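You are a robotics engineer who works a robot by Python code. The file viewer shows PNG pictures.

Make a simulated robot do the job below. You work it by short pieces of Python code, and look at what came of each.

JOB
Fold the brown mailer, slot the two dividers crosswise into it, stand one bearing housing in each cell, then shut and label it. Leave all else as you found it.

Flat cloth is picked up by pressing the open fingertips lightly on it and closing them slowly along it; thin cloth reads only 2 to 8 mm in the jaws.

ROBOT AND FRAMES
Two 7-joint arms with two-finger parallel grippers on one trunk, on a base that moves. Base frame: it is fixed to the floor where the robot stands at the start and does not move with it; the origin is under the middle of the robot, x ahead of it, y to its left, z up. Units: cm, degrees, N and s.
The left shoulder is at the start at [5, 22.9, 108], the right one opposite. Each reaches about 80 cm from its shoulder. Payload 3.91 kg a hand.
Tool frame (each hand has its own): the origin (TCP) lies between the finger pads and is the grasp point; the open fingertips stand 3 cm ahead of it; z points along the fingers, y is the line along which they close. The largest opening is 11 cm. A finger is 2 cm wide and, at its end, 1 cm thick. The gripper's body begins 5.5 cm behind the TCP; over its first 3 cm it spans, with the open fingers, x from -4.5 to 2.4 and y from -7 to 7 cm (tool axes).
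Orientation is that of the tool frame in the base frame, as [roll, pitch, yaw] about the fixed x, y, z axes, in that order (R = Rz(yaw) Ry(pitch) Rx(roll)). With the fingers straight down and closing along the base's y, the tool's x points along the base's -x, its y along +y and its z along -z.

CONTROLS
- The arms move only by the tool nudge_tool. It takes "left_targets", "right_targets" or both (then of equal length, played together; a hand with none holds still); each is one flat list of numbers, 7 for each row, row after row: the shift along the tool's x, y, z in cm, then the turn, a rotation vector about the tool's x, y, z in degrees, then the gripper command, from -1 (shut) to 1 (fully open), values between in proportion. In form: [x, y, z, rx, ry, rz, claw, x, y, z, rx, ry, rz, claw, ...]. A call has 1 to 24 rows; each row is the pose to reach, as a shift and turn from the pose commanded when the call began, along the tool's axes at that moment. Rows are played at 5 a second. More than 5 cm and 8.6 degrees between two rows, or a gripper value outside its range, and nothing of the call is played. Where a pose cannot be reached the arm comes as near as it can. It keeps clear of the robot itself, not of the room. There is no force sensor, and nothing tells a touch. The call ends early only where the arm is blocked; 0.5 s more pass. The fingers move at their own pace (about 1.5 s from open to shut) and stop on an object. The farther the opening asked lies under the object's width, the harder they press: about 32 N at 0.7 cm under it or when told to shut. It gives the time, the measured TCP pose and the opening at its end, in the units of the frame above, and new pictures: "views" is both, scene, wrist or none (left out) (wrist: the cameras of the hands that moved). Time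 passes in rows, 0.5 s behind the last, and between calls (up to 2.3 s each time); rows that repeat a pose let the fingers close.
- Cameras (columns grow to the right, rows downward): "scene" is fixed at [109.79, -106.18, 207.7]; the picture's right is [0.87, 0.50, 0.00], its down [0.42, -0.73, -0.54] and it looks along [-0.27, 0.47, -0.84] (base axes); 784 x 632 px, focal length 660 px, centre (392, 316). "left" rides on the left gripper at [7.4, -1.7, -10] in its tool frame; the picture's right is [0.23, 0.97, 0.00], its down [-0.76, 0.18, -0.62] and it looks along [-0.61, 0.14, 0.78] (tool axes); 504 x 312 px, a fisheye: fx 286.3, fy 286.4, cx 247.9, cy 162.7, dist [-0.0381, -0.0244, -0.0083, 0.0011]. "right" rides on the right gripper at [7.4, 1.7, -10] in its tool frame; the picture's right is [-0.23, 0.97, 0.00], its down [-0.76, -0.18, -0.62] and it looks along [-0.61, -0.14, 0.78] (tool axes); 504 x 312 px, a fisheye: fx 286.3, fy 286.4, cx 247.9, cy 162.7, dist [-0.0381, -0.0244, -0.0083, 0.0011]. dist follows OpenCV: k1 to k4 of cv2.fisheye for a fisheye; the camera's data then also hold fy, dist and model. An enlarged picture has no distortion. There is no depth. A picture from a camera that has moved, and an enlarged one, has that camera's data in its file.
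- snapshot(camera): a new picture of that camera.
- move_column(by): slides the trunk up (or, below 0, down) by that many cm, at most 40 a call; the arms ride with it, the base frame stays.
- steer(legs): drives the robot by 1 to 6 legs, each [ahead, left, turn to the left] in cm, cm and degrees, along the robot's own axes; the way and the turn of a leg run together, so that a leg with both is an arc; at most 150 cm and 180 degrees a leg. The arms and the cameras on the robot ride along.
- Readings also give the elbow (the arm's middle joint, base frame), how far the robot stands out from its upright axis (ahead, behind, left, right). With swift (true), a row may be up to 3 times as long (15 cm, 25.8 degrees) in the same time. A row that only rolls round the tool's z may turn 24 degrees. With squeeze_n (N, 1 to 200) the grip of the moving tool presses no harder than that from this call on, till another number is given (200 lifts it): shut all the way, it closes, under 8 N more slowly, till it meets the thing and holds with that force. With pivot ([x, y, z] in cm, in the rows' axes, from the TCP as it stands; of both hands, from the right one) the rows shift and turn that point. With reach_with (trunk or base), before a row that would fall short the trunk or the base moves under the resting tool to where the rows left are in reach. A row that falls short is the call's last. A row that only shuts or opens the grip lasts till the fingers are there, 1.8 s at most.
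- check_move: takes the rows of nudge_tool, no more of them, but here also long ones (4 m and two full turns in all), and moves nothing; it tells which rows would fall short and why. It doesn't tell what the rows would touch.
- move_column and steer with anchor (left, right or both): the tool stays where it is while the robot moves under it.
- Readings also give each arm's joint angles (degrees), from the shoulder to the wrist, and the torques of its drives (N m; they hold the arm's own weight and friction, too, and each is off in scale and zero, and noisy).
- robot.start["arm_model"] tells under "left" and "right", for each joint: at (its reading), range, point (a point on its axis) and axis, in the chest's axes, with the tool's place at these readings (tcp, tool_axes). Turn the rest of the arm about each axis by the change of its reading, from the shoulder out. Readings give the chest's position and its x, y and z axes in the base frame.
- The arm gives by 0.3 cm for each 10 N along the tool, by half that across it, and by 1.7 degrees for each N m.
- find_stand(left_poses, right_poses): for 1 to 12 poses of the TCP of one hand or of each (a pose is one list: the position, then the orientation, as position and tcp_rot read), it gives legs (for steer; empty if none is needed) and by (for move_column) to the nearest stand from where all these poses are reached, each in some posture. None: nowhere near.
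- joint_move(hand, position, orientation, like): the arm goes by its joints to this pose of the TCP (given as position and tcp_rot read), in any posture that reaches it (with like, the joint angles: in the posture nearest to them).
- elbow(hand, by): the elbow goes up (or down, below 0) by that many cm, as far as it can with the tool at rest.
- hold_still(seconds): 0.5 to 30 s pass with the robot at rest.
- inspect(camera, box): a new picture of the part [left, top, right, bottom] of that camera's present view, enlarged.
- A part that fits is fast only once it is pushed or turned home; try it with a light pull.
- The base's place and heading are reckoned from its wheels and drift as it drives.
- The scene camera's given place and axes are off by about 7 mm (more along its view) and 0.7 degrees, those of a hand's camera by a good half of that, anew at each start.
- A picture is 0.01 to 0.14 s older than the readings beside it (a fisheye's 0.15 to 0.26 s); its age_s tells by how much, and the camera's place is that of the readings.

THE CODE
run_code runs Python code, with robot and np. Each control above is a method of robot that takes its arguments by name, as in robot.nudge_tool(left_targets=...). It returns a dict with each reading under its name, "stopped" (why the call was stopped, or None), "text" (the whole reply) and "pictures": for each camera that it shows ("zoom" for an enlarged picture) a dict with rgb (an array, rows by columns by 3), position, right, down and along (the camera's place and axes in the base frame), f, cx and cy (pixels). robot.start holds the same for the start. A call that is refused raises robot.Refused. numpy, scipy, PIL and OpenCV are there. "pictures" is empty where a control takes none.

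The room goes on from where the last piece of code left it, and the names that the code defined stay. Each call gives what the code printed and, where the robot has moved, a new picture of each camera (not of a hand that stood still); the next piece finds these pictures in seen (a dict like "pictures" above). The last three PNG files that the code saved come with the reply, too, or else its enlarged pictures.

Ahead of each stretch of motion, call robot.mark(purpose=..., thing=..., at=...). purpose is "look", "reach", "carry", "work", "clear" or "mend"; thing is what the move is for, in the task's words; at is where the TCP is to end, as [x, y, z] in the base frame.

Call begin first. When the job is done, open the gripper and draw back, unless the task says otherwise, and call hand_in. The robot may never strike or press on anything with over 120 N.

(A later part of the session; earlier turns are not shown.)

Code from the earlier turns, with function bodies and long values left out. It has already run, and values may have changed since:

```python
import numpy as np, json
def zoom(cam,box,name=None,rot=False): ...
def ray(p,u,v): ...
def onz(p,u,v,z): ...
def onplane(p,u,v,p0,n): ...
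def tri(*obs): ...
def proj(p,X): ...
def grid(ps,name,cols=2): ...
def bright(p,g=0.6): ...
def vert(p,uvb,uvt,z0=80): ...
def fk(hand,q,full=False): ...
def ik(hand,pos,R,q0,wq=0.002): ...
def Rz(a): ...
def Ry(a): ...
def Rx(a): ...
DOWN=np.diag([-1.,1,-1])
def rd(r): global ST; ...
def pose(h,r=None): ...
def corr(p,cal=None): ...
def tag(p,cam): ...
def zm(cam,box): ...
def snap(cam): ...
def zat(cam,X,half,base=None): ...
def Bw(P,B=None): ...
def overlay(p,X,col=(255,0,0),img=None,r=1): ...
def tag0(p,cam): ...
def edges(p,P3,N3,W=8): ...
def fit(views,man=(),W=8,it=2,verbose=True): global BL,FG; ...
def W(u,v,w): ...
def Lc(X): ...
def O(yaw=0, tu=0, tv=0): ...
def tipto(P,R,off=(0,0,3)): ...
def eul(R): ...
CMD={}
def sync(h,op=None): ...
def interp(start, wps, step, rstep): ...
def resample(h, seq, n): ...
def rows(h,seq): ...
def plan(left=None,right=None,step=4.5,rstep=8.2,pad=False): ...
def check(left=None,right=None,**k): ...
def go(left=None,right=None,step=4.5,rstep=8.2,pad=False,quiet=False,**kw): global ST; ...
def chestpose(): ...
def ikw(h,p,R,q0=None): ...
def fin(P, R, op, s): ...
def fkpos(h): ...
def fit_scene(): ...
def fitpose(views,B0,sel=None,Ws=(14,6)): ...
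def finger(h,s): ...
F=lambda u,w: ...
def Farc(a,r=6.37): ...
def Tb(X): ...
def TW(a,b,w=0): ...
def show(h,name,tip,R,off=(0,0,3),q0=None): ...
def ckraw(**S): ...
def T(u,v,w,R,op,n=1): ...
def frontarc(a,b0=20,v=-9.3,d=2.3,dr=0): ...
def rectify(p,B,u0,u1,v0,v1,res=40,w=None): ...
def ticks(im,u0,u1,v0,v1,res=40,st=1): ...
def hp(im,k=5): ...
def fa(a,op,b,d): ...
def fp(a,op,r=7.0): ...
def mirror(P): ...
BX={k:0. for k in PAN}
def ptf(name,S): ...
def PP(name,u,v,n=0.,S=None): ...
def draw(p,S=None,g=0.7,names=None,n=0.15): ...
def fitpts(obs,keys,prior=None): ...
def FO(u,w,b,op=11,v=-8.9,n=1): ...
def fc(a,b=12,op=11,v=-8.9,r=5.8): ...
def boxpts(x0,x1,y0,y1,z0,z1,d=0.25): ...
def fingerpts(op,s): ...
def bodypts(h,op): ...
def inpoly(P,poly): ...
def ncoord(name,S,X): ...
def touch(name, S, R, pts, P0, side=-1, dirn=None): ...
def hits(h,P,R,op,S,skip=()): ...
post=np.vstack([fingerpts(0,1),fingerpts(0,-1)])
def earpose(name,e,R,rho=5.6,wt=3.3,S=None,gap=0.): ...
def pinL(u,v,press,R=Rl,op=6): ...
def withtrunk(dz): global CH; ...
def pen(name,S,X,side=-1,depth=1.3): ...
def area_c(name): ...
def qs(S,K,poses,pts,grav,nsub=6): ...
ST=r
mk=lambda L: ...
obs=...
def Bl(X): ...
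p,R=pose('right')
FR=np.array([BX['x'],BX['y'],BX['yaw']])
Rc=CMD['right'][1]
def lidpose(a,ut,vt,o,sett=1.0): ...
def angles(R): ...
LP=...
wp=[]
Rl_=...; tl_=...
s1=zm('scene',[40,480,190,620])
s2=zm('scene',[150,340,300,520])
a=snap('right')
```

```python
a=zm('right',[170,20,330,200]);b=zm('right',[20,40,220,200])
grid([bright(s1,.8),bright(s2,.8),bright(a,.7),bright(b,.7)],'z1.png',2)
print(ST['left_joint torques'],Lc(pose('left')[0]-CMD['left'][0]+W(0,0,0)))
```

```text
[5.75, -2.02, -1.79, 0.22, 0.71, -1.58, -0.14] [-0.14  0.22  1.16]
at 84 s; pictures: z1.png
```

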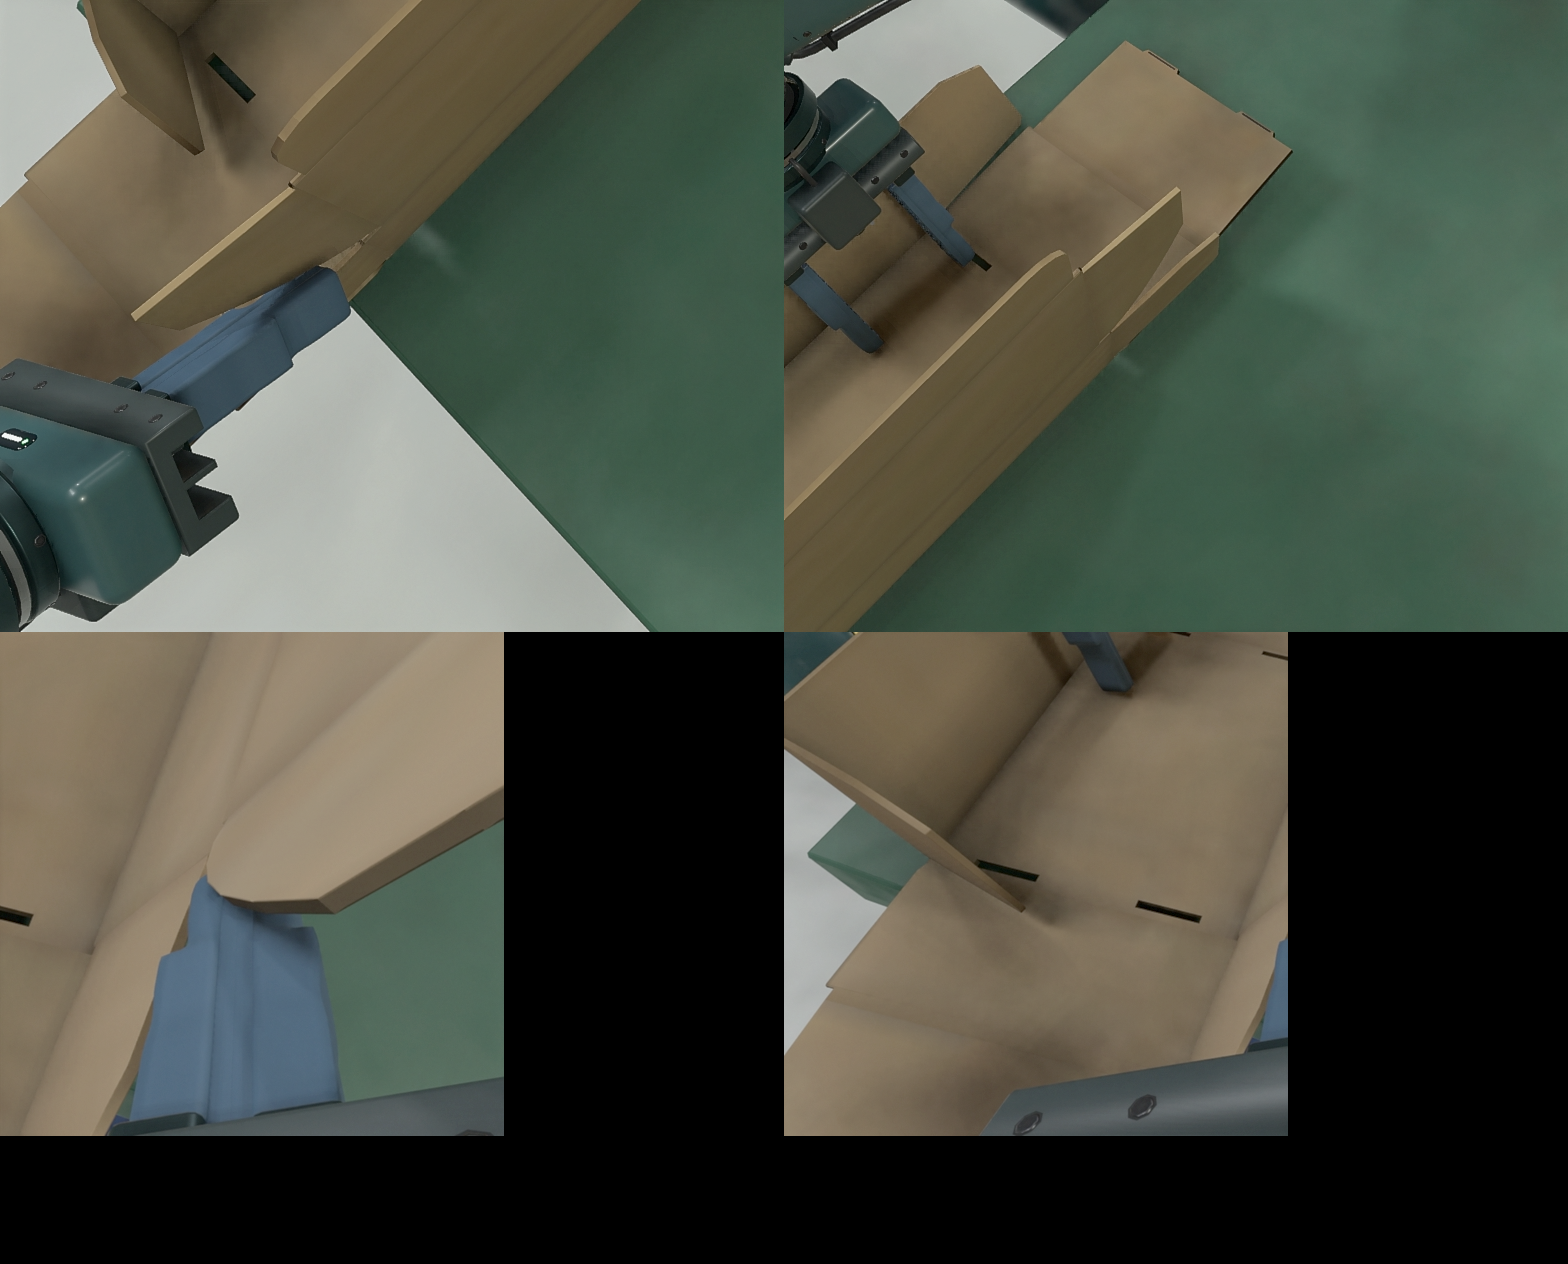

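```python
obs=[(s1,'base',(-6.15,-11.2,.15),(211,57)),(s1,'base',(-2.72,-11.2,.15),(251,99)),
(s1,'WR',(29.2,-17.12,0),(134,317)),(s1,'lid',(32.2,-10.8,0),(292,184)),(s1,'WR',(22.9,-17.12,-.15),(183,330)),(s1,'SR',(-8.5,-19.25,.15),(25,177)),
(s2,'IL',(-7.8,26.95,.15),(1126-784,41)),(s2,'IL',(7.8,26.95,.15),(1291-784,152)),(s2,'WL',(29.2,17.12,0),(1178-784,189)),(s2,'eBL',(13.85,19.55,0),(1216-784,233)),(s2,'lid',(32.2,10.8,0),(1078-784,268)),
(a,'base',(8.33,-11.7,.15),(93,953-632)),(a,'WR',(22.9,-17.12,0),(325,906-632)),
(b,'base',(6.15,-11.2,.15),(1200-784,919-632)),(b,'base',(2.72,-11.2,.15),(1137-784,903-632)),(b,'base',(-2.72,-11.2,.15),(1038-784,878-632))]
fitpts(obs,['x','y','yaw','z','ry','rx','B','lid','WR','WL','SR'],{'rx':3,'ry':10,'z':2,'WL':5,'SR':3})
p,R=pose('right');Rl_,tl_=ptf('lid',BX);print('tip in lid coords',(p+3*R[:,2]-tl_)@Rl_,'finger dir',R[:,2]@Rl_, 'y',R[:,1]@Rl_,'x',R[:,0]@Rl_)
Q=ncoord('WR',BX,post@R.T+p);print(Q[np.argsort(-Q[:,2])[:5]])
print('L tips in base',Bl(pose('left')[0]+pose('left')[1]@[-1,0,3]),Bl(pose('left')[0]+pose('left')[1]@[1,0,3]))
grid([draw(s1),draw(s2),draw(a),draw(b)],'z1.png',2)
```

```text
{'x': np.float64(42.97), 'y': np.float64(-93.8), 'yaw': np.float64(-7.82), 'z': np.float64(2.33), 'ry': np.float64(-13.5), 'rx': np.float64(0.66), 'B': np.float64(54.12), 'lid': np.float64(7.96), 'WR': np.float64(14.0), 'WL': np.float64(0.02), 'SR': np.float64(-0.98)} res cm [-0.21 -0.11 -0.11 -0.12 -0.15 -0.1  -0.05  0.13 -0.1   0.01 -0.02  0.01  0.18 -0.04  0.22 -0.28  0.19 -0.21  0.23 -0.27  0.21 -0.17 -0.02  0.06  0.07  0.29
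 -0.    0.19 -0.03  0.24 -0.05  0.33]
tip in lid coords [ 16.67 -13.25  -0.2 ] finger dir [-0.51  0.86 -0.08] y [ 0.66  0.33 -0.68] x [0.56 0.4  0.73]
[[ 17.06 -13.04   0.17]
 [ 17.19 -13.25   0.13]
 [ 17.32 -13.46   0.1 ]
 [ 17.44 -13.68   0.07]
 [ 17.57 -13.89   0.04]]
L tips in base [-4.    7.22  0.  ] [-5.97  7.26 -0.37]
at 84 s; pictures: z1.png
```

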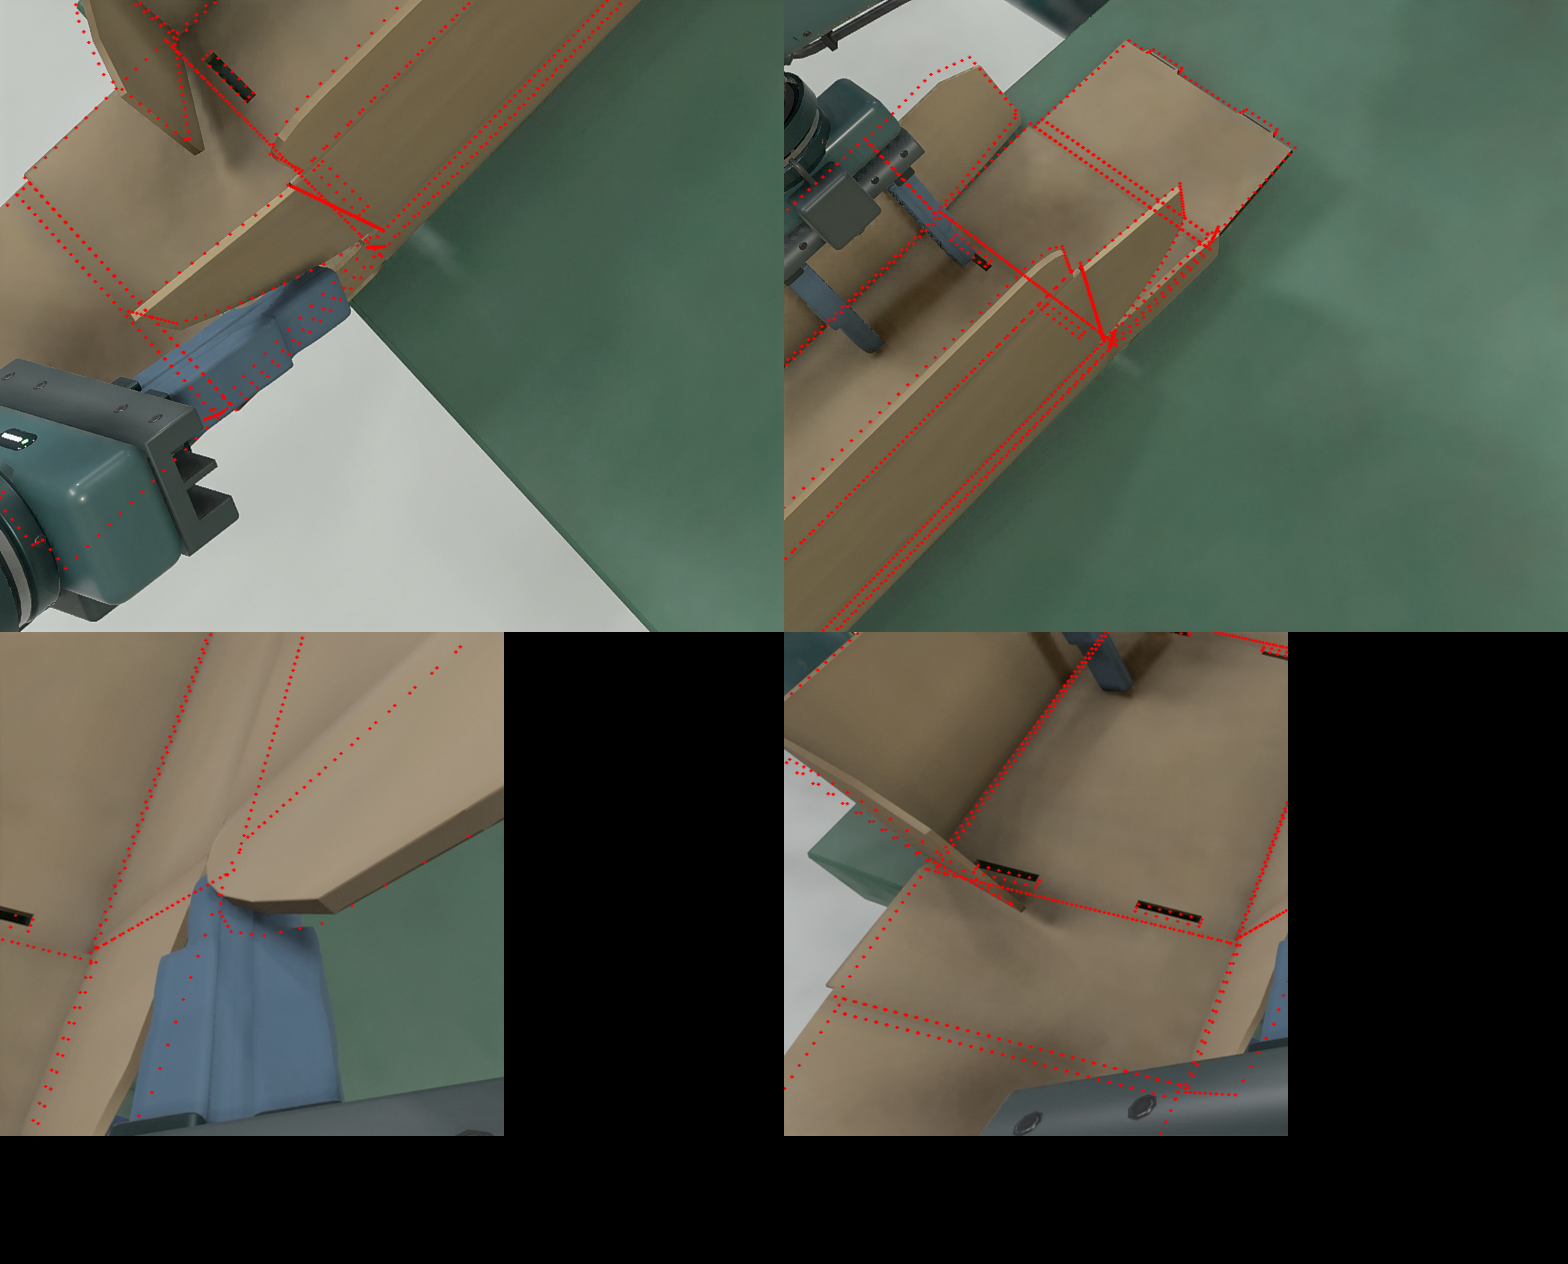

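```python
B13=dict(BX)
hingeF=PP('base',-8.33,0,0)
def tilted(ry,**k):
    S=dict(B13,ry=ry,rx=0,**k);S['z']=0;d=hingeF-PP('base',-8.33,0,0,S);S['x']+=d[0];S['y']+=d[1];S['z']=8.33*np.sin(np.radians(-ry));return S
S0f=tilted(0);FR=np.array([S0f['x'],S0f['y'],S0f['yaw']])
print(angles(CMD['right'][1]),Lc(CMD['right'][0]+3*CMD['right'][1][:,2]))
def lidpose2(S,ut,vt,o):
    R=O(*o);P0=tipto(PP('lid',ut,vt,-1.5,S),R)
    c=[touch(k,S,R,post,P0) for k in('WR','lid','B')];n=ptf('lid',S)[0][:,2]
    return (min([x for x in c if x is not None],key=lambda x:x@n),R,0)
LP=[(-13,61,8,8,17.4,-11.6,(-56,-3,59)),(-11,72,8,3,17.5,-10.0,(-58,-4,57)),(-7,85,7,3,17.2,-9.4,(-62,-5,55)),(-3,98,4,3,16.5,-9.2,(-66,-6,52)),(0,108,2,3,15.5,-9.2,(-70,-7,49)),(0,116,0,3,14.8,-9.2,(-74,-8,46))]
wp=[]
for ry,B,l,wr,ut,vt,o in LP:
    S=tilted(ry,B=B,lid=l,WR=wr);w=lidpose2(S,ut,vt,o);wp.append(w);print(B,Lc(w[0]+3*w[1][:,2]),hits('right',w[0],w[1],0,S),hits('left',*pose('left'),6,S,skip=('base','F')))
ckraw(right=wp)
```

```text
[-55.4  -3.2  60. ] [ 10.92 -13.37  11.88]
61 [ 11.69 -11.6   12.45] {} {}
72 [ 10.53 -10.01  12.47] {'bWR': np.float64(0.8)} {}
85 [ 9.12 -9.4  11.25] {'bWR': np.float64(2.1)} {}
98 [ 7.94 -9.2   9.36] {'bWR': np.float64(1.9)} {}
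108 [ 7.21 -9.2   7.37] {'bWR': np.float64(1.0)} {}
116 [ 6.5  -9.2   6.46] {} {}
every row is in reach
at 84 s; pictures: scene
```

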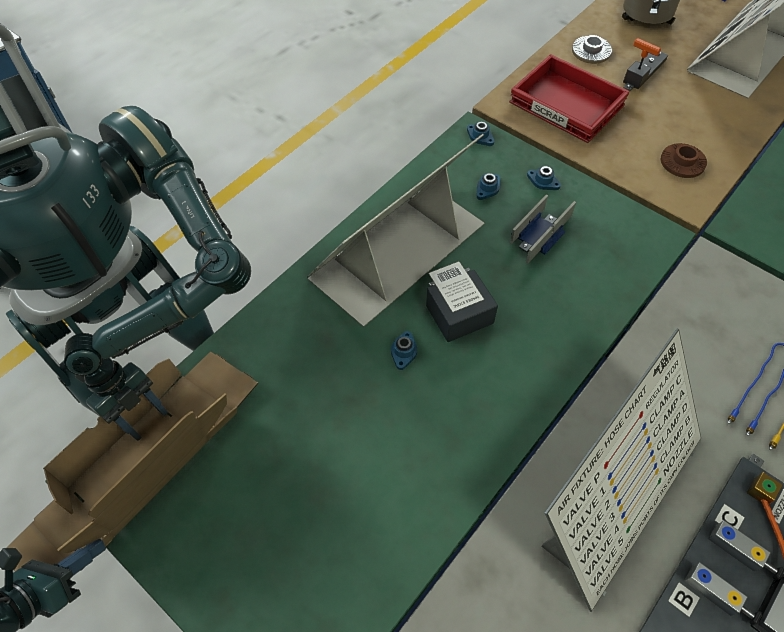

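```python
LP=[(-13,64,8,8,17.5,-11.9,(-56,-3,60)),(-11,75,8,4,17.7,-11.3,(-58,-5,59)),(-7,87,7,3,17.5,-11.2,(-62,-6,58)),(-3,99,5,3,17.0,-10.9,(-66,-7,56)),(0,108,3,3,16.2,-10.4,(-70,-8,53)),(0,116,0,3,15.2,-9.8,(-74,-8,49))]
wp=[]
for ry,B,l,wr,ut,vt,o in LP:
    S=tilted(ry,B=B,lid=l,WR=wr);w=lidpose2(S,ut,vt,o);wp.append(w);print(B,Lc(w[0]+3*w[1][:,2]),hits('right',w[0],w[1],0,S))
go(right=wp)
BX=dict(S)
s1=zm('scene',[0,430,190,620]);s2=zm('scene',[90,330,300,520]);a=snap('right');b=zm('right',[20,0,300,200])
grid([draw(s1),draw(s2),draw(a),draw(b)],'z1.png',2)
print(ST['left_joint torques'],Lc(pose('left')[0]-CMD['left'][0]+W(0,0,0)))
```

```text
64 [ 11.14 -11.89  12.75] {}
75 [  9.86 -11.3   12.78] {}
87 [  8.7  -11.19  11.56] {}
99 [  7.6  -10.9    9.84] {}
108 [  6.93 -10.4    8.03] {}
116 [ 6.34 -9.8   6.83] {'bWR': np.float64(-0.1)}
right t 86.1 tip [  6.59 -10.62   7.19] err [ 0.2 -0.8  0.4] rot err [-0.63 -0.66 -0.56] w 0.01 q [  44.   50.  -35.   70.  -73.  100. -102.] tq [9.13, -2.26, 3.24, 7.46, 3.94, 1.48, 0.1]
[5.72, -5.9, 1.11, 0.55, -0.14, -4.18, -0.03] [0.05 0.44 0.98]
at 86 s; pictures: scene, right, left, z1.png
```

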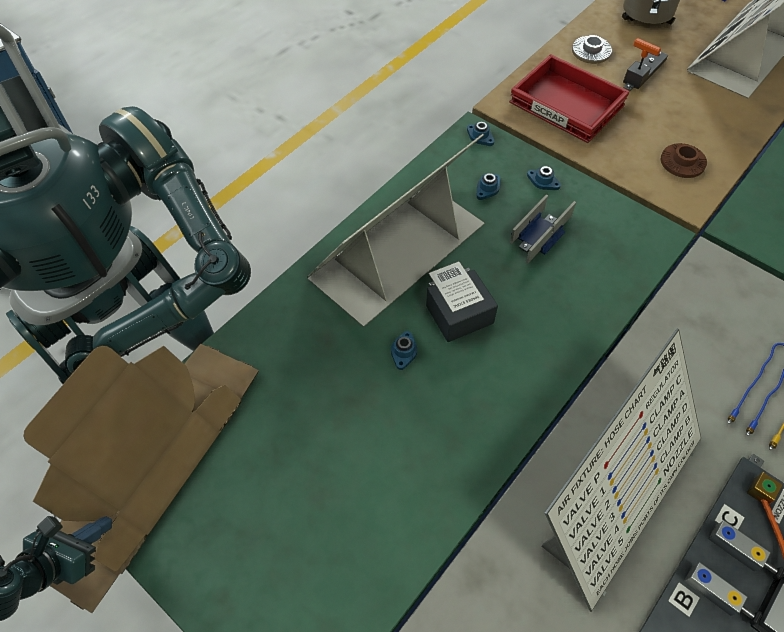

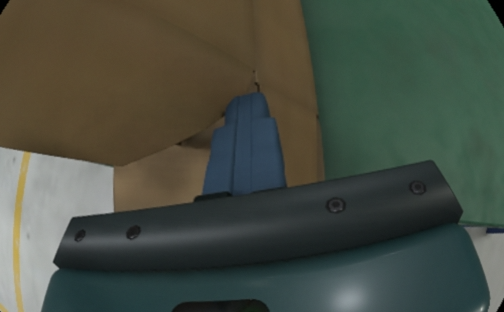

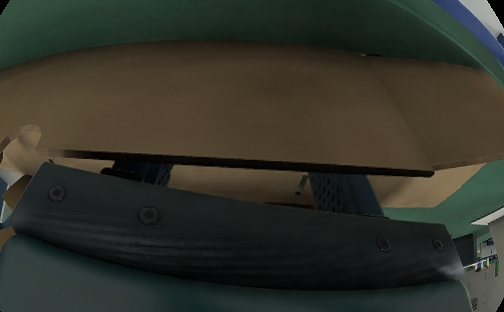

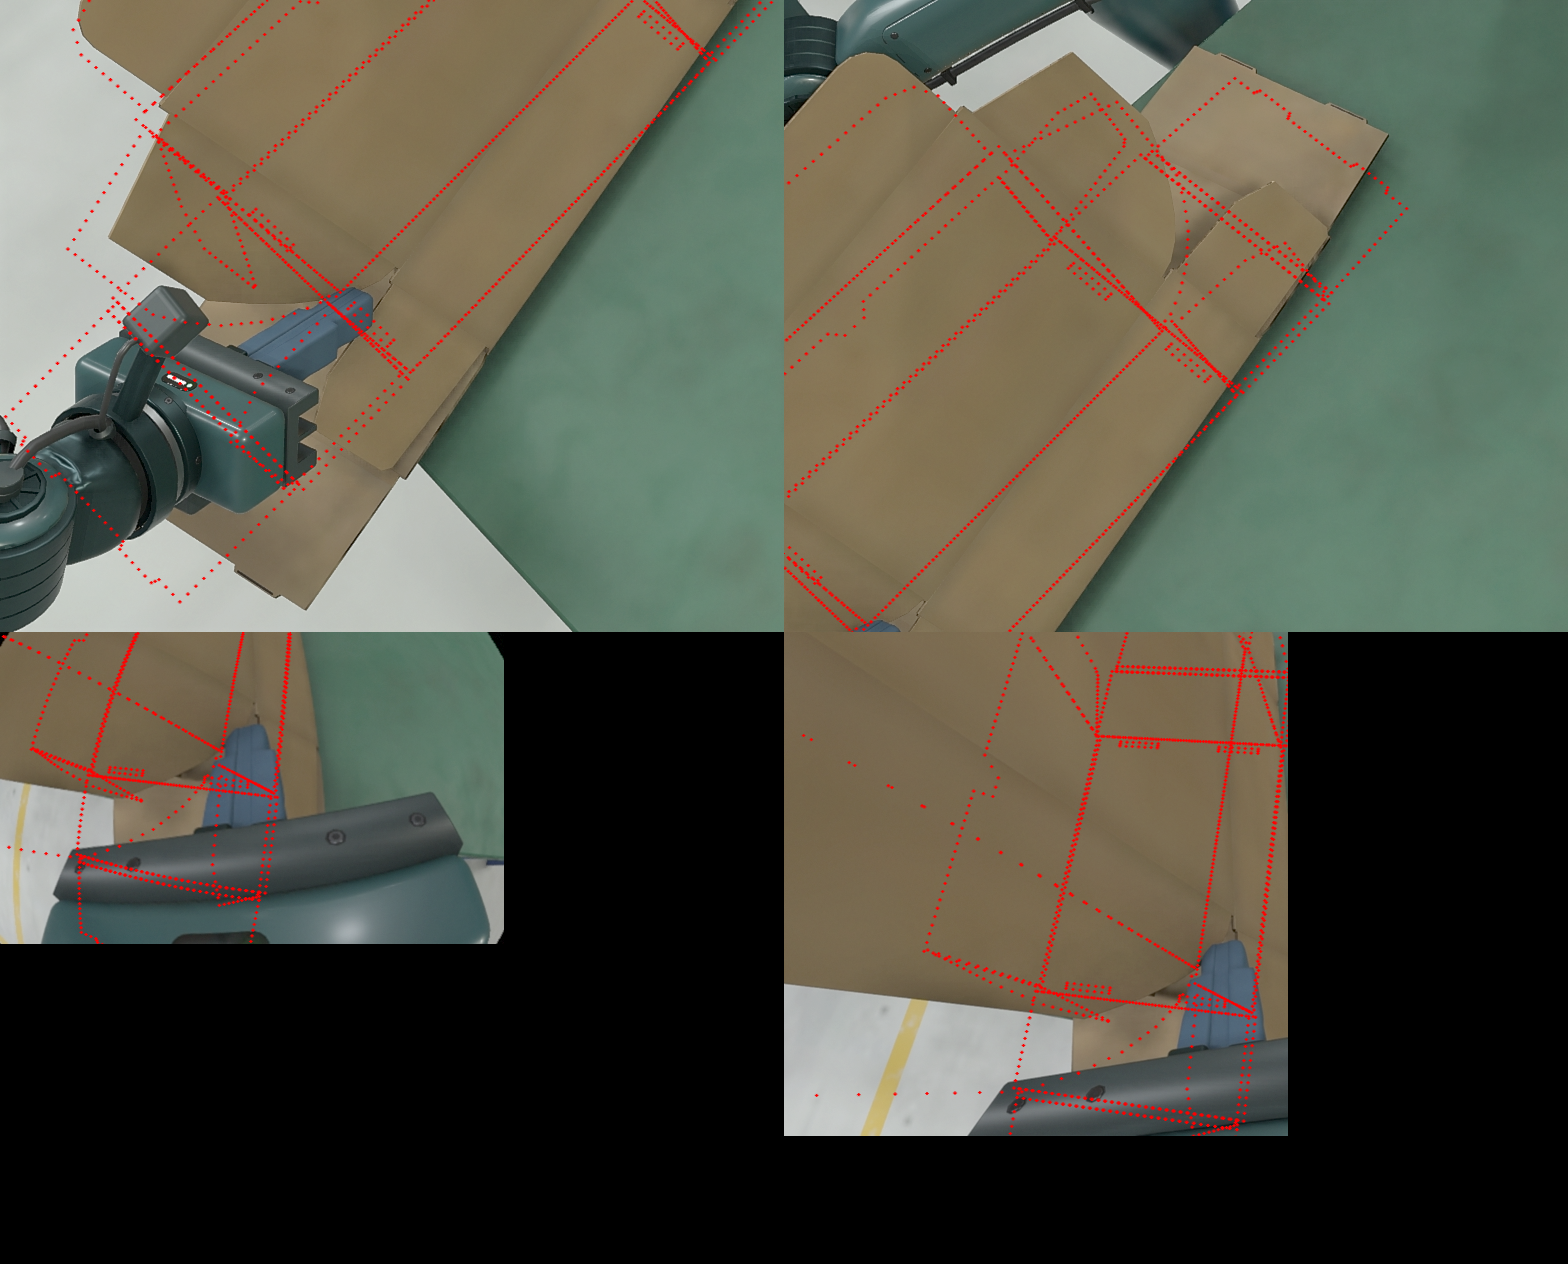

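```python
BX['yaw']+=10
obs=[(s1,'B',(15.72,-11.58,-.15),(391,284)),(s1,'lid',(15.85,-10.8,-.15),(396,269)),(s1,'WR',(29.2,-17.12,0),(109,237)),(s1,'lid',(32.2,-10.8,0),(160,105)),(s1,'IR',(7.8,-26.95,0),(306,609)),(s1,'SR',(8.5,-19.25,0),(405,478)),(s1,'base',(8.45,-11.7,0),(486,348)),(s1,'eBR',(9.05,-19.55,0),(383,470)),
(s2,'IL',(-7.8,26.95,.15),(1196-784,46)),(s2,'IL',(7.8,26.95,.15),(1388-784,134)),(s2,'WL',(29.2,17.12,0),(1073-784,52)),(s2,'eBL',(13.85,19.55,0),(1274-784,180)),(s2,'lid',(32.2,10.8,0),(961-784,106)),(s2,'eBL',(9.05,19.55,0),(1325-784,225)),
(a,'base',(8.45,-11.7,0),(319,749-632)),(b,'lid',(15.85,-10.8,-.15),(1233-784,917-632)),(b,'WR',(22.9,-17.12,0),(1076-784,1019-632))]
fitpts(obs,['x','y','yaw','z','ry','rx','B','lid','WR','WL','SR','eBR','eBL'],{'rx':3,'ry':10,'z':2,'WL':5,'SR':3})
p,R=pose('right');Rl_,tl_=ptf('B',BX);print('tip in wall coords',(p+3*R[:,2]-tl_)@Rl_,'finger dir',R[:,2]@Rl_, 'y',R[:,1]@Rl_,'x',R[:,0]@Rl_)
print('L tips in base',[Bl(pose('left')[0]+pose('left')[1]@[1,s*3.5,3]) for s in(-1,1)],hits('left',*pose('left'),6,BX))
print([Tb(PP('base',u,v)) for u in(-8.33,8.33) for v in(-11.9,11.9)])
grid([draw(s1),draw(s2),draw(a),bright(zm('right',[190,30,330,170]))],'z1.png',2)
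```

```text
{'x': np.float64(44.3), 'y': np.float64(-91.99), 'yaw': np.float64(2.51), 'z': np.float64(0.38), 'ry': np.float64(-3.91), 'rx': np.float64(0.18), 'B': np.float64(123.04), 'lid': np.float64(-2.66), 'WR': np.float64(17.68), 'WL': np.float64(-0.15), 'SR': np.float64(-3.95), 'eBR': np.float64(3.71), 'eBL': np.float64(-2.14)} res cm [-0.04 -0.14  0.13 -0.07 -0.09 -0.19 -0.05  0.06 -0.05  0.03  0.03  0.02  0.18  0.14 -0.07  0.09 -0.05  0.03  0.01 -0.02  0.01 -0.16  0.01 -0.13  0.16 -0.17
  0.02 -0.03 -0.11  0.1   0.08  0.12  0.11  0.33]
tip in wall coords [ 16.19 -13.38   0.23] finger dir [-0.54  0.75  0.39] y [-0.49  0.1  -0.87] x [ 0.69  0.65 -0.32]
L tips in base [array([-6.14,  3.24,  0.4 ]), array([-4.79, 10.11,  0.51])] {}
[array([7.93, 2.43, 0.12]), array([ 2.76, 25.67,  0.19]), array([24.16,  6.04,  1.26]), array([18.99, 29.27,  1.33])]
at 86 s; pictures: z1.png
```

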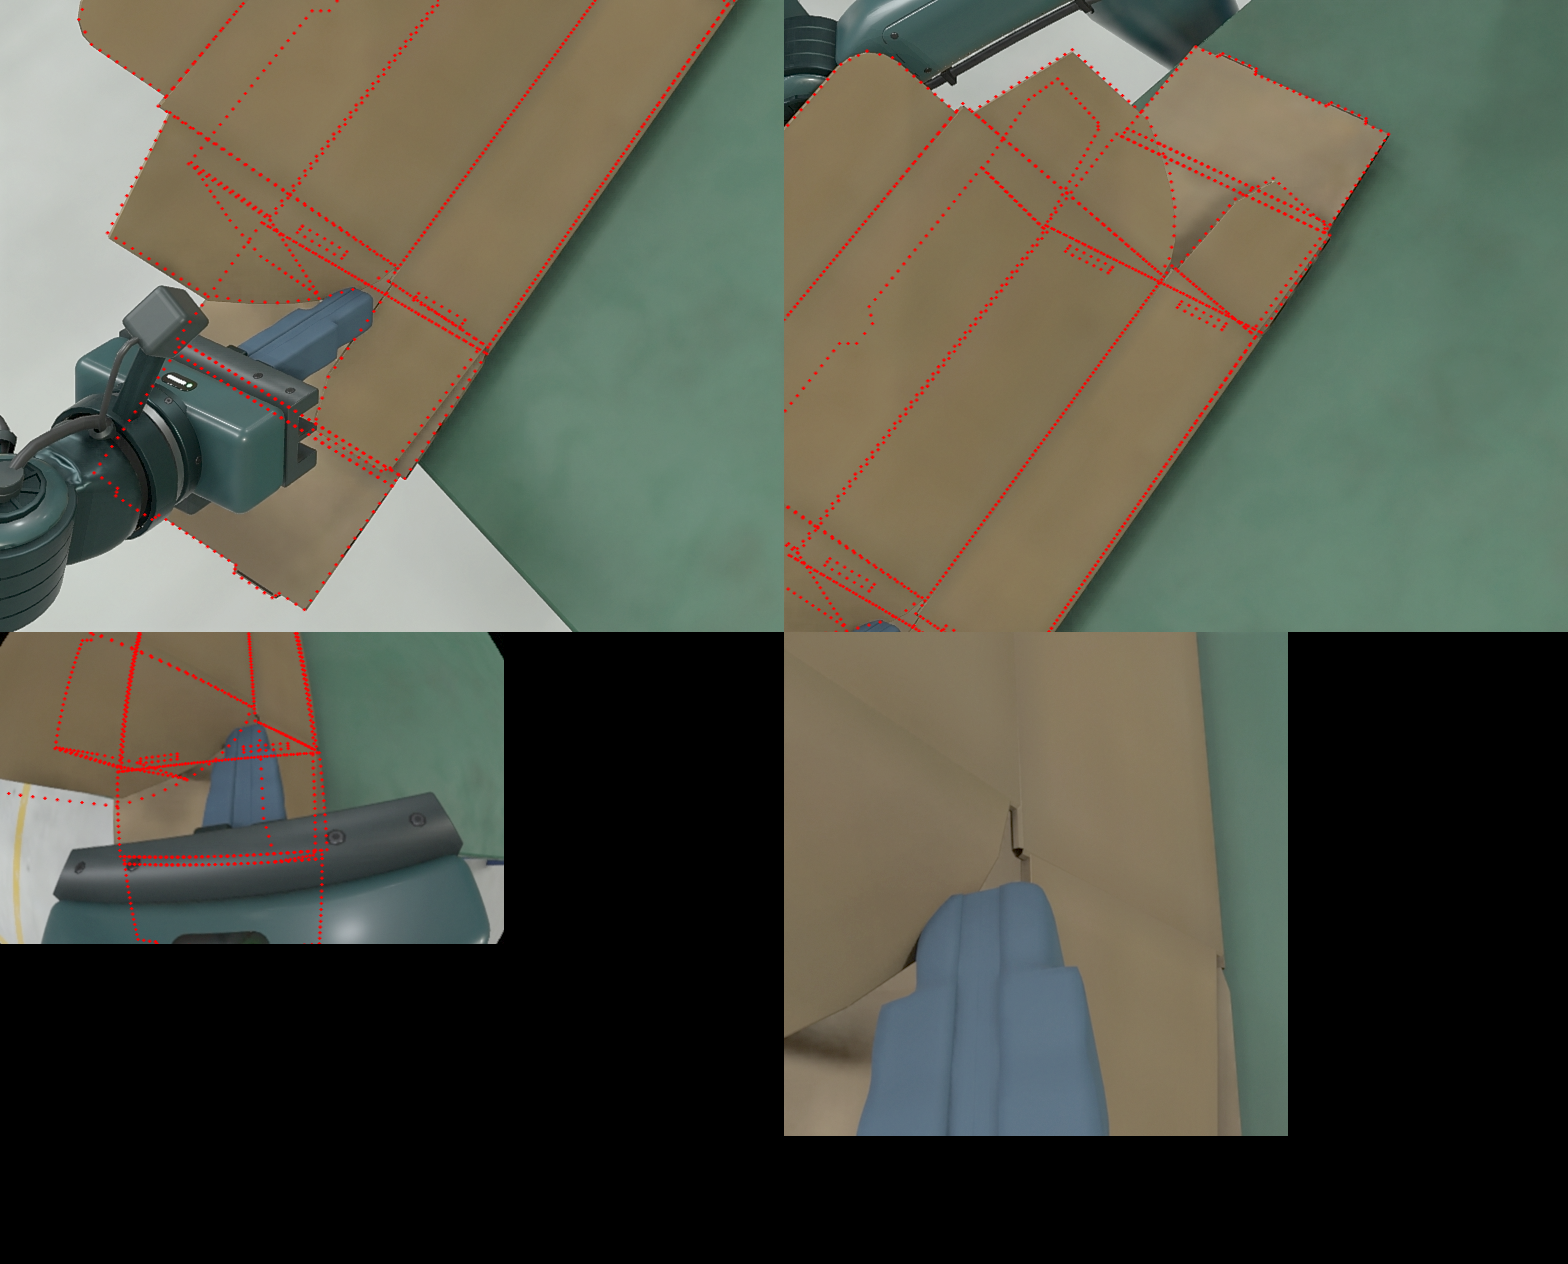

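```python
B13=dict(BX);hingeF=PP('base',-8.33,0,0);S0f=tilted(0);FR=np.array([S0f['x'],S0f['y'],S0f['yaw']])
Rc=CMD['right'][1];print(angles(Rc))
def wallpt(S,q,R): return (tipto(PP('B',*q,S),R),R,0)
wp=[wallpt(tilted(-2.5,B=130),(16.19,-13.35,.23),Rc),wallpt(tilted(-1,B=138),(16.19,-13.35,.3),Rc)]
robot.mark(purpose='work',thing='crease the back wall',at=list(wp[-1][0]))
go(right=wp)
s1=zm('scene',[0,430,190,620])
o=angles(Rc)
R2=O(o[0],o[1]+4,o[2]);R3=O(o[0],o[1]+10,o[2]-2)
wp=[wallpt(tilted(0,B=122),(16.25,-13.5,.1),Rc),wallpt(tilted(0,B=105),(16.3,-13.7,0),Rc),wallpt(tilted(0,B=88),(16.5,-14.0,-.1),R2),wallpt(tilted(0,B=74),(16.9,-14.8,-.1),R2),wallpt(tilted(0,B=68),(17.2,-18,0),R3),wallpt(tilted(0,B=64),(16.5,-21.5,0),R3)]
robot.mark(purpose='clear',thing='back wall of the mailer',at=list(wp[-1][0]))
ckraw(right=wp)
```

```text
[-80.8  -0.2  49.5]
right t 86.9 tip [  2.44 -13.62   5.97] err [ 0.21 -0.26  0.6 ] rot err [-0.11 -0.58 -0.39] w 0.01 q [  42.   50.  -35.   70.  -72.   99. -104.] tq [7.82, 1.85, 2.61, 3.59, 1.06, 0.79, 0.09]
every row is in reach
at 87 s; pictures: scene, right, 216_zoom.png
```

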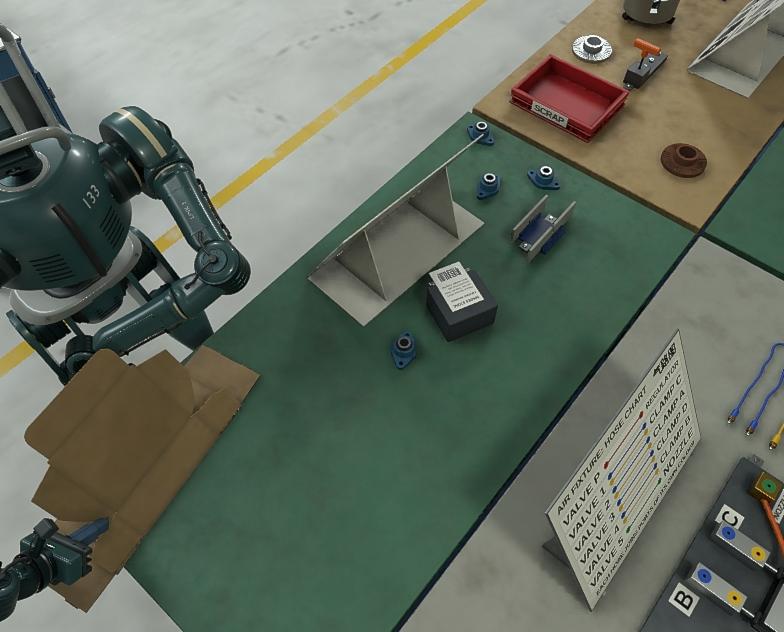

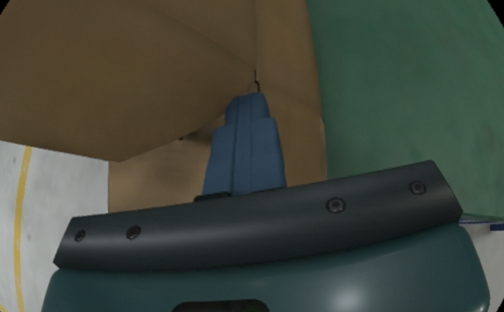

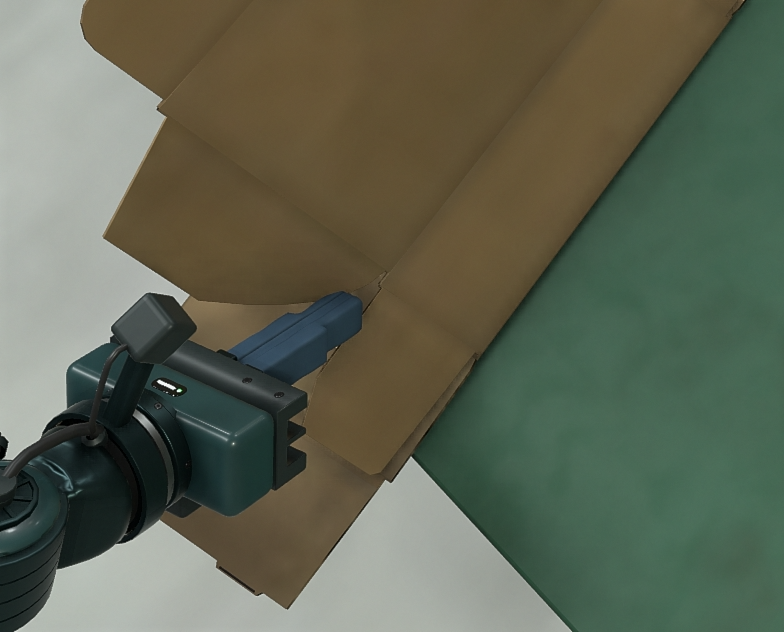

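```python
s2=zm('scene',[90,330,300,520]);a=snap('right')
obs=[(s1,'B',(15.72,-11.58,-.15),(381,287)),(s1,'lid',(15.85,-10.8,-.15),(385,272)),(s1,'WR',(29.2,-17.12,0),(104,237)),(s1,'lid',(32.2,-10.8,0),(158,108)),(s1,'IR',(7.8,-26.95,0),(289,608)),(s1,'SR',(8.5,-19.25,0),(390,483)),(s1,'base',(8.45,-11.7,0),(475,356)),(s1,'eBR',(9.05,-19.55,0),(375,474)),(a,'base',(8.45,-11.7,0),(322,119)),(tag(seen['scene'],'scene'),'IL',(7.8,26.95,.15),(260,374)),(tag(seen['scene'],'scene'),'IL',(-7.8,26.95,.15),(201,345)),(tag(seen['scene'],'scene'),'WL',(29.2,17.12,0),(162,349))]
fitpts(obs,['x','y','yaw','z','ry','B','lid','WR','SR','eBR'],{'ry':3,'z':.5,'SR':3})
grid([draw(s1),draw(s2)],'z1.png',2)
```

```text
{'x': np.float64(43.78), 'y': np.float64(-92.26), 'yaw': np.float64(1.25), 'z': np.float64(-0.34), 'ry': np.float64(-0.51), 'B': np.float64(131.05), 'lid': np.float64(-7.31), 'WR': np.float64(13.0), 'SR': np.float64(-2.26), 'eBR': np.float64(1.71)} res cm [-0.12 -0.14  0.14 -0.04 -0.12  0.05 -0.27  0.03 -0.05  0.05  0.17 -0.11  0.32  0.02 -0.12  0.14 -0.04  0.01 -0.23  0.11  0.02 -0.01  0.32 -0.12]
at 87 s; pictures: z1.png
```

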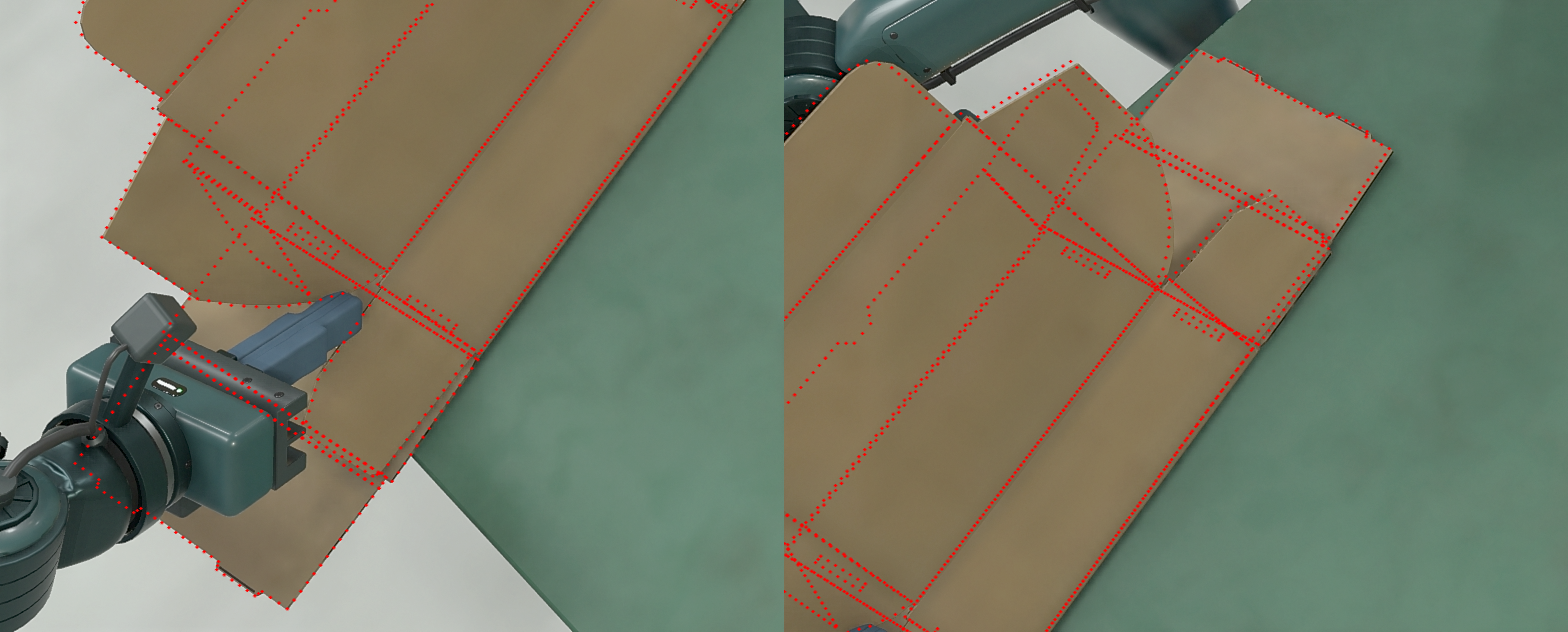

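```python
BX.update(z=0,ry=0,rx=0,B=129);FR=np.array([BX['x'],BX['y'],BX['yaw']])
Sx=lambda **k:dict(BX,**k)
wp=[wallpt(Sx(B=120),(16.25,-13.5,.1),Rc),wallpt(Sx(B=104),(16.3,-13.7,0),Rc),wallpt(Sx(B=88),(16.5,-14.0,-.1),R2),wallpt(Sx(B=74),(16.9,-14.8,-.1),R2),wallpt(Sx(B=67),(17.2,-18,0),R3),wallpt(Sx(B=63),(16.5,-21.8,0),R3)]
go(right=wp)
BX.update(B=60,lid=-3,WR=8,eBR=0,eBL=0)
s1=zm('scene',[0,430,190,620]);s2=zm('scene',[90,330,300,520]);a=snap('right');b=zm('right',[20,0,300,200])
grid([draw(s1),draw(s2),draw(a),draw(b)],'z1.png',2)
```

```text
right t 89.2 tip [ 12.08 -21.76   7.5 ] err [0.05 0.04 0.07] rot err [-0.18 -0.07  0.15] w 0.01 q [  68.   36.  -41.   21.  -84.  103. -127.] tq [15.89, 2.68, 3.3, 2.68, 0.68, 0.05, -0.16]
at 89 s; pictures: scene, right, z1.png
```

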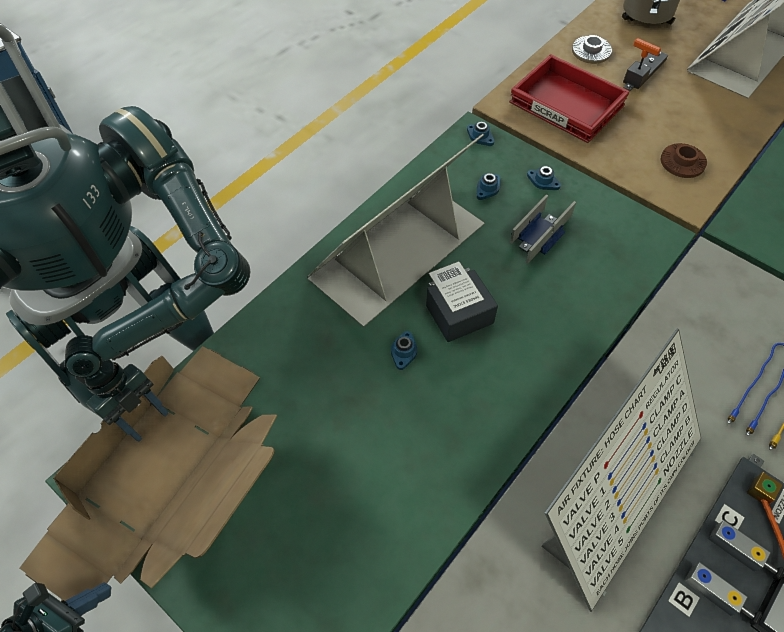

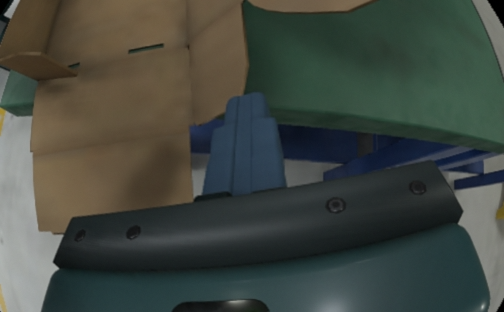

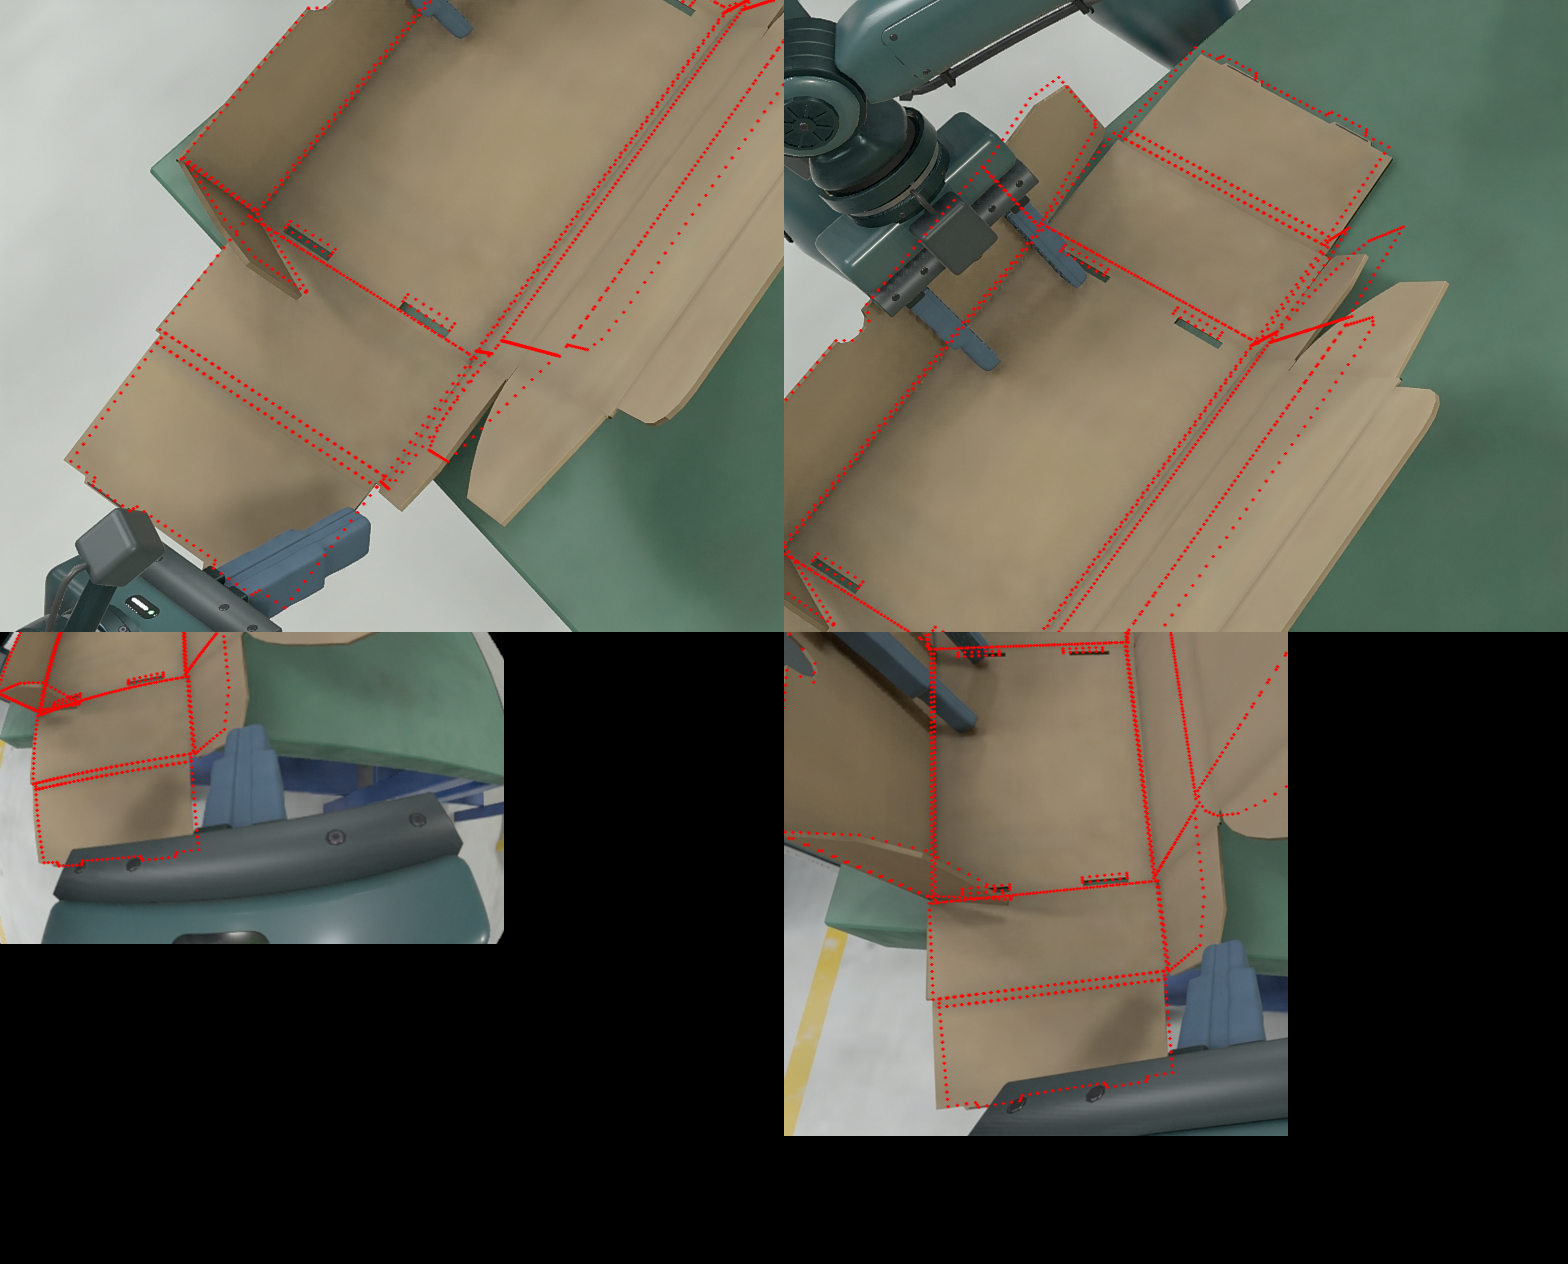

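```python
obs=[(s1,'base',(-6.15,-11.2,.15),(286,228)),(s1,'base',(-2.72,-11.2,.15),(330,257)),(s1,'base',(2.72,-11.2,.15),(402,306)),(s1,'base',(6.15,-11.2,.15),(447,336)),(s1,'IR',(-7.8,-26.95,.15),(65,460)),(s1,'F',(-15.57,-11.58,0),(179,160)),(s1,'eFR',(-13.85,-19.55,0),(247,264)),(s1,'eFR',(-9.05,-19.55,0),(299,297)),
(s1,'WR',(22.9,-17.12,0),(468,497)),(s1,'WR',(29.2,-17.12,0),(503,526)),(s1,'lid',(32.2,-10.8,0),(610,416)),(s1,'B',(15.72,-11.58,0),(504,371)),(s1,'eBR',(13.85,-19.55,0),(402,511)),
(s2,'base',(2.72,11.2,.15),(1176-784,321)),(s2,'base',(6.15,11.2,.15),(1221-784,346)),(s2,'IL',(-7.8,26.95,.15),(1203-784,54)),(s2,'IL',(7.8,26.95,.15),(1392-784,158)),(s2,'WL',(29.2,17.12,0),(1448-784,283)),(s2,'WL',(22.9,17.12,0),(1400-784,283)),(s2,'eBL',(13.85,19.55,0),(1367-784,256)),(s2,'B',(15.72,11.58,0),(1296-784,360)),(s2,'eFL',(-13.85,19.55,0),(1066-784,86)),(s2,'eFL',(-9.05,19.55,0),(1104-784,127)),
(b,'lid',(15.85,-10.8,0),(1220-784,813-632)),(b,'base',(8.33,-11.7,.15),(1155-784,884-632))]
fitpts(obs,['x','y','yaw','B','lid','WR','WL','SR','eBR','eBL','F','eFR','eFL'],{'SR':3})
FR=np.array([BX['x'],BX['y'],BX['yaw']])
print([Tb(PP('base',u,v)) for u in(-8.33,8.33) for v in(-11.9,11.9)],Lc(chestpose()[0]))
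grid([draw(s1),draw(s2),draw(a),draw(b)],'z1.png',2)
```

```text
{'x': np.float64(44.07), 'y': np.float64(-92.64), 'yaw': np.float64(0.01), 'B': np.float64(50.61), 'lid': np.float64(-1.88), 'WR': np.float64(1.05), 'WL': np.float64(0.11), 'SR': np.float64(-2.59), 'eBR': np.float64(-2.92), 'eBL': np.float64(-2.04), 'F': np.float64(74.34), 'eFR': np.float64(73.3), 'eFL': np.float64(-10.91)} res cm [-0.08  0.   -0.07  0.02 -0.12 -0.09 -0.07 -0.07 -0.05  0.13 -0.1   0.01  0.06 -0.07 -0.03  0.1   0.02  0.07  0.01 -0.11  0.04 -0.    0.03  0.45 -0.06  0.11
  0.08 -0.07  0.01 -0.02  0.03  0.08  0.15  0.07  0.08 -0.14  0.12 -0.09  0.09 -0.1  -0.01 -0.11  0.07 -0.17 -0.04 -0.01 -0.25 -0.1   0.09  0.06]
[array([7.21, 2.  , 0.35]), array([ 3.07, 25.44,  0.35]), array([23.62,  4.91,  0.35]), array([19.47, 28.34,  0.35])] [-35.88  25.25  33.81]
at 89 s; pictures: z1.png
```

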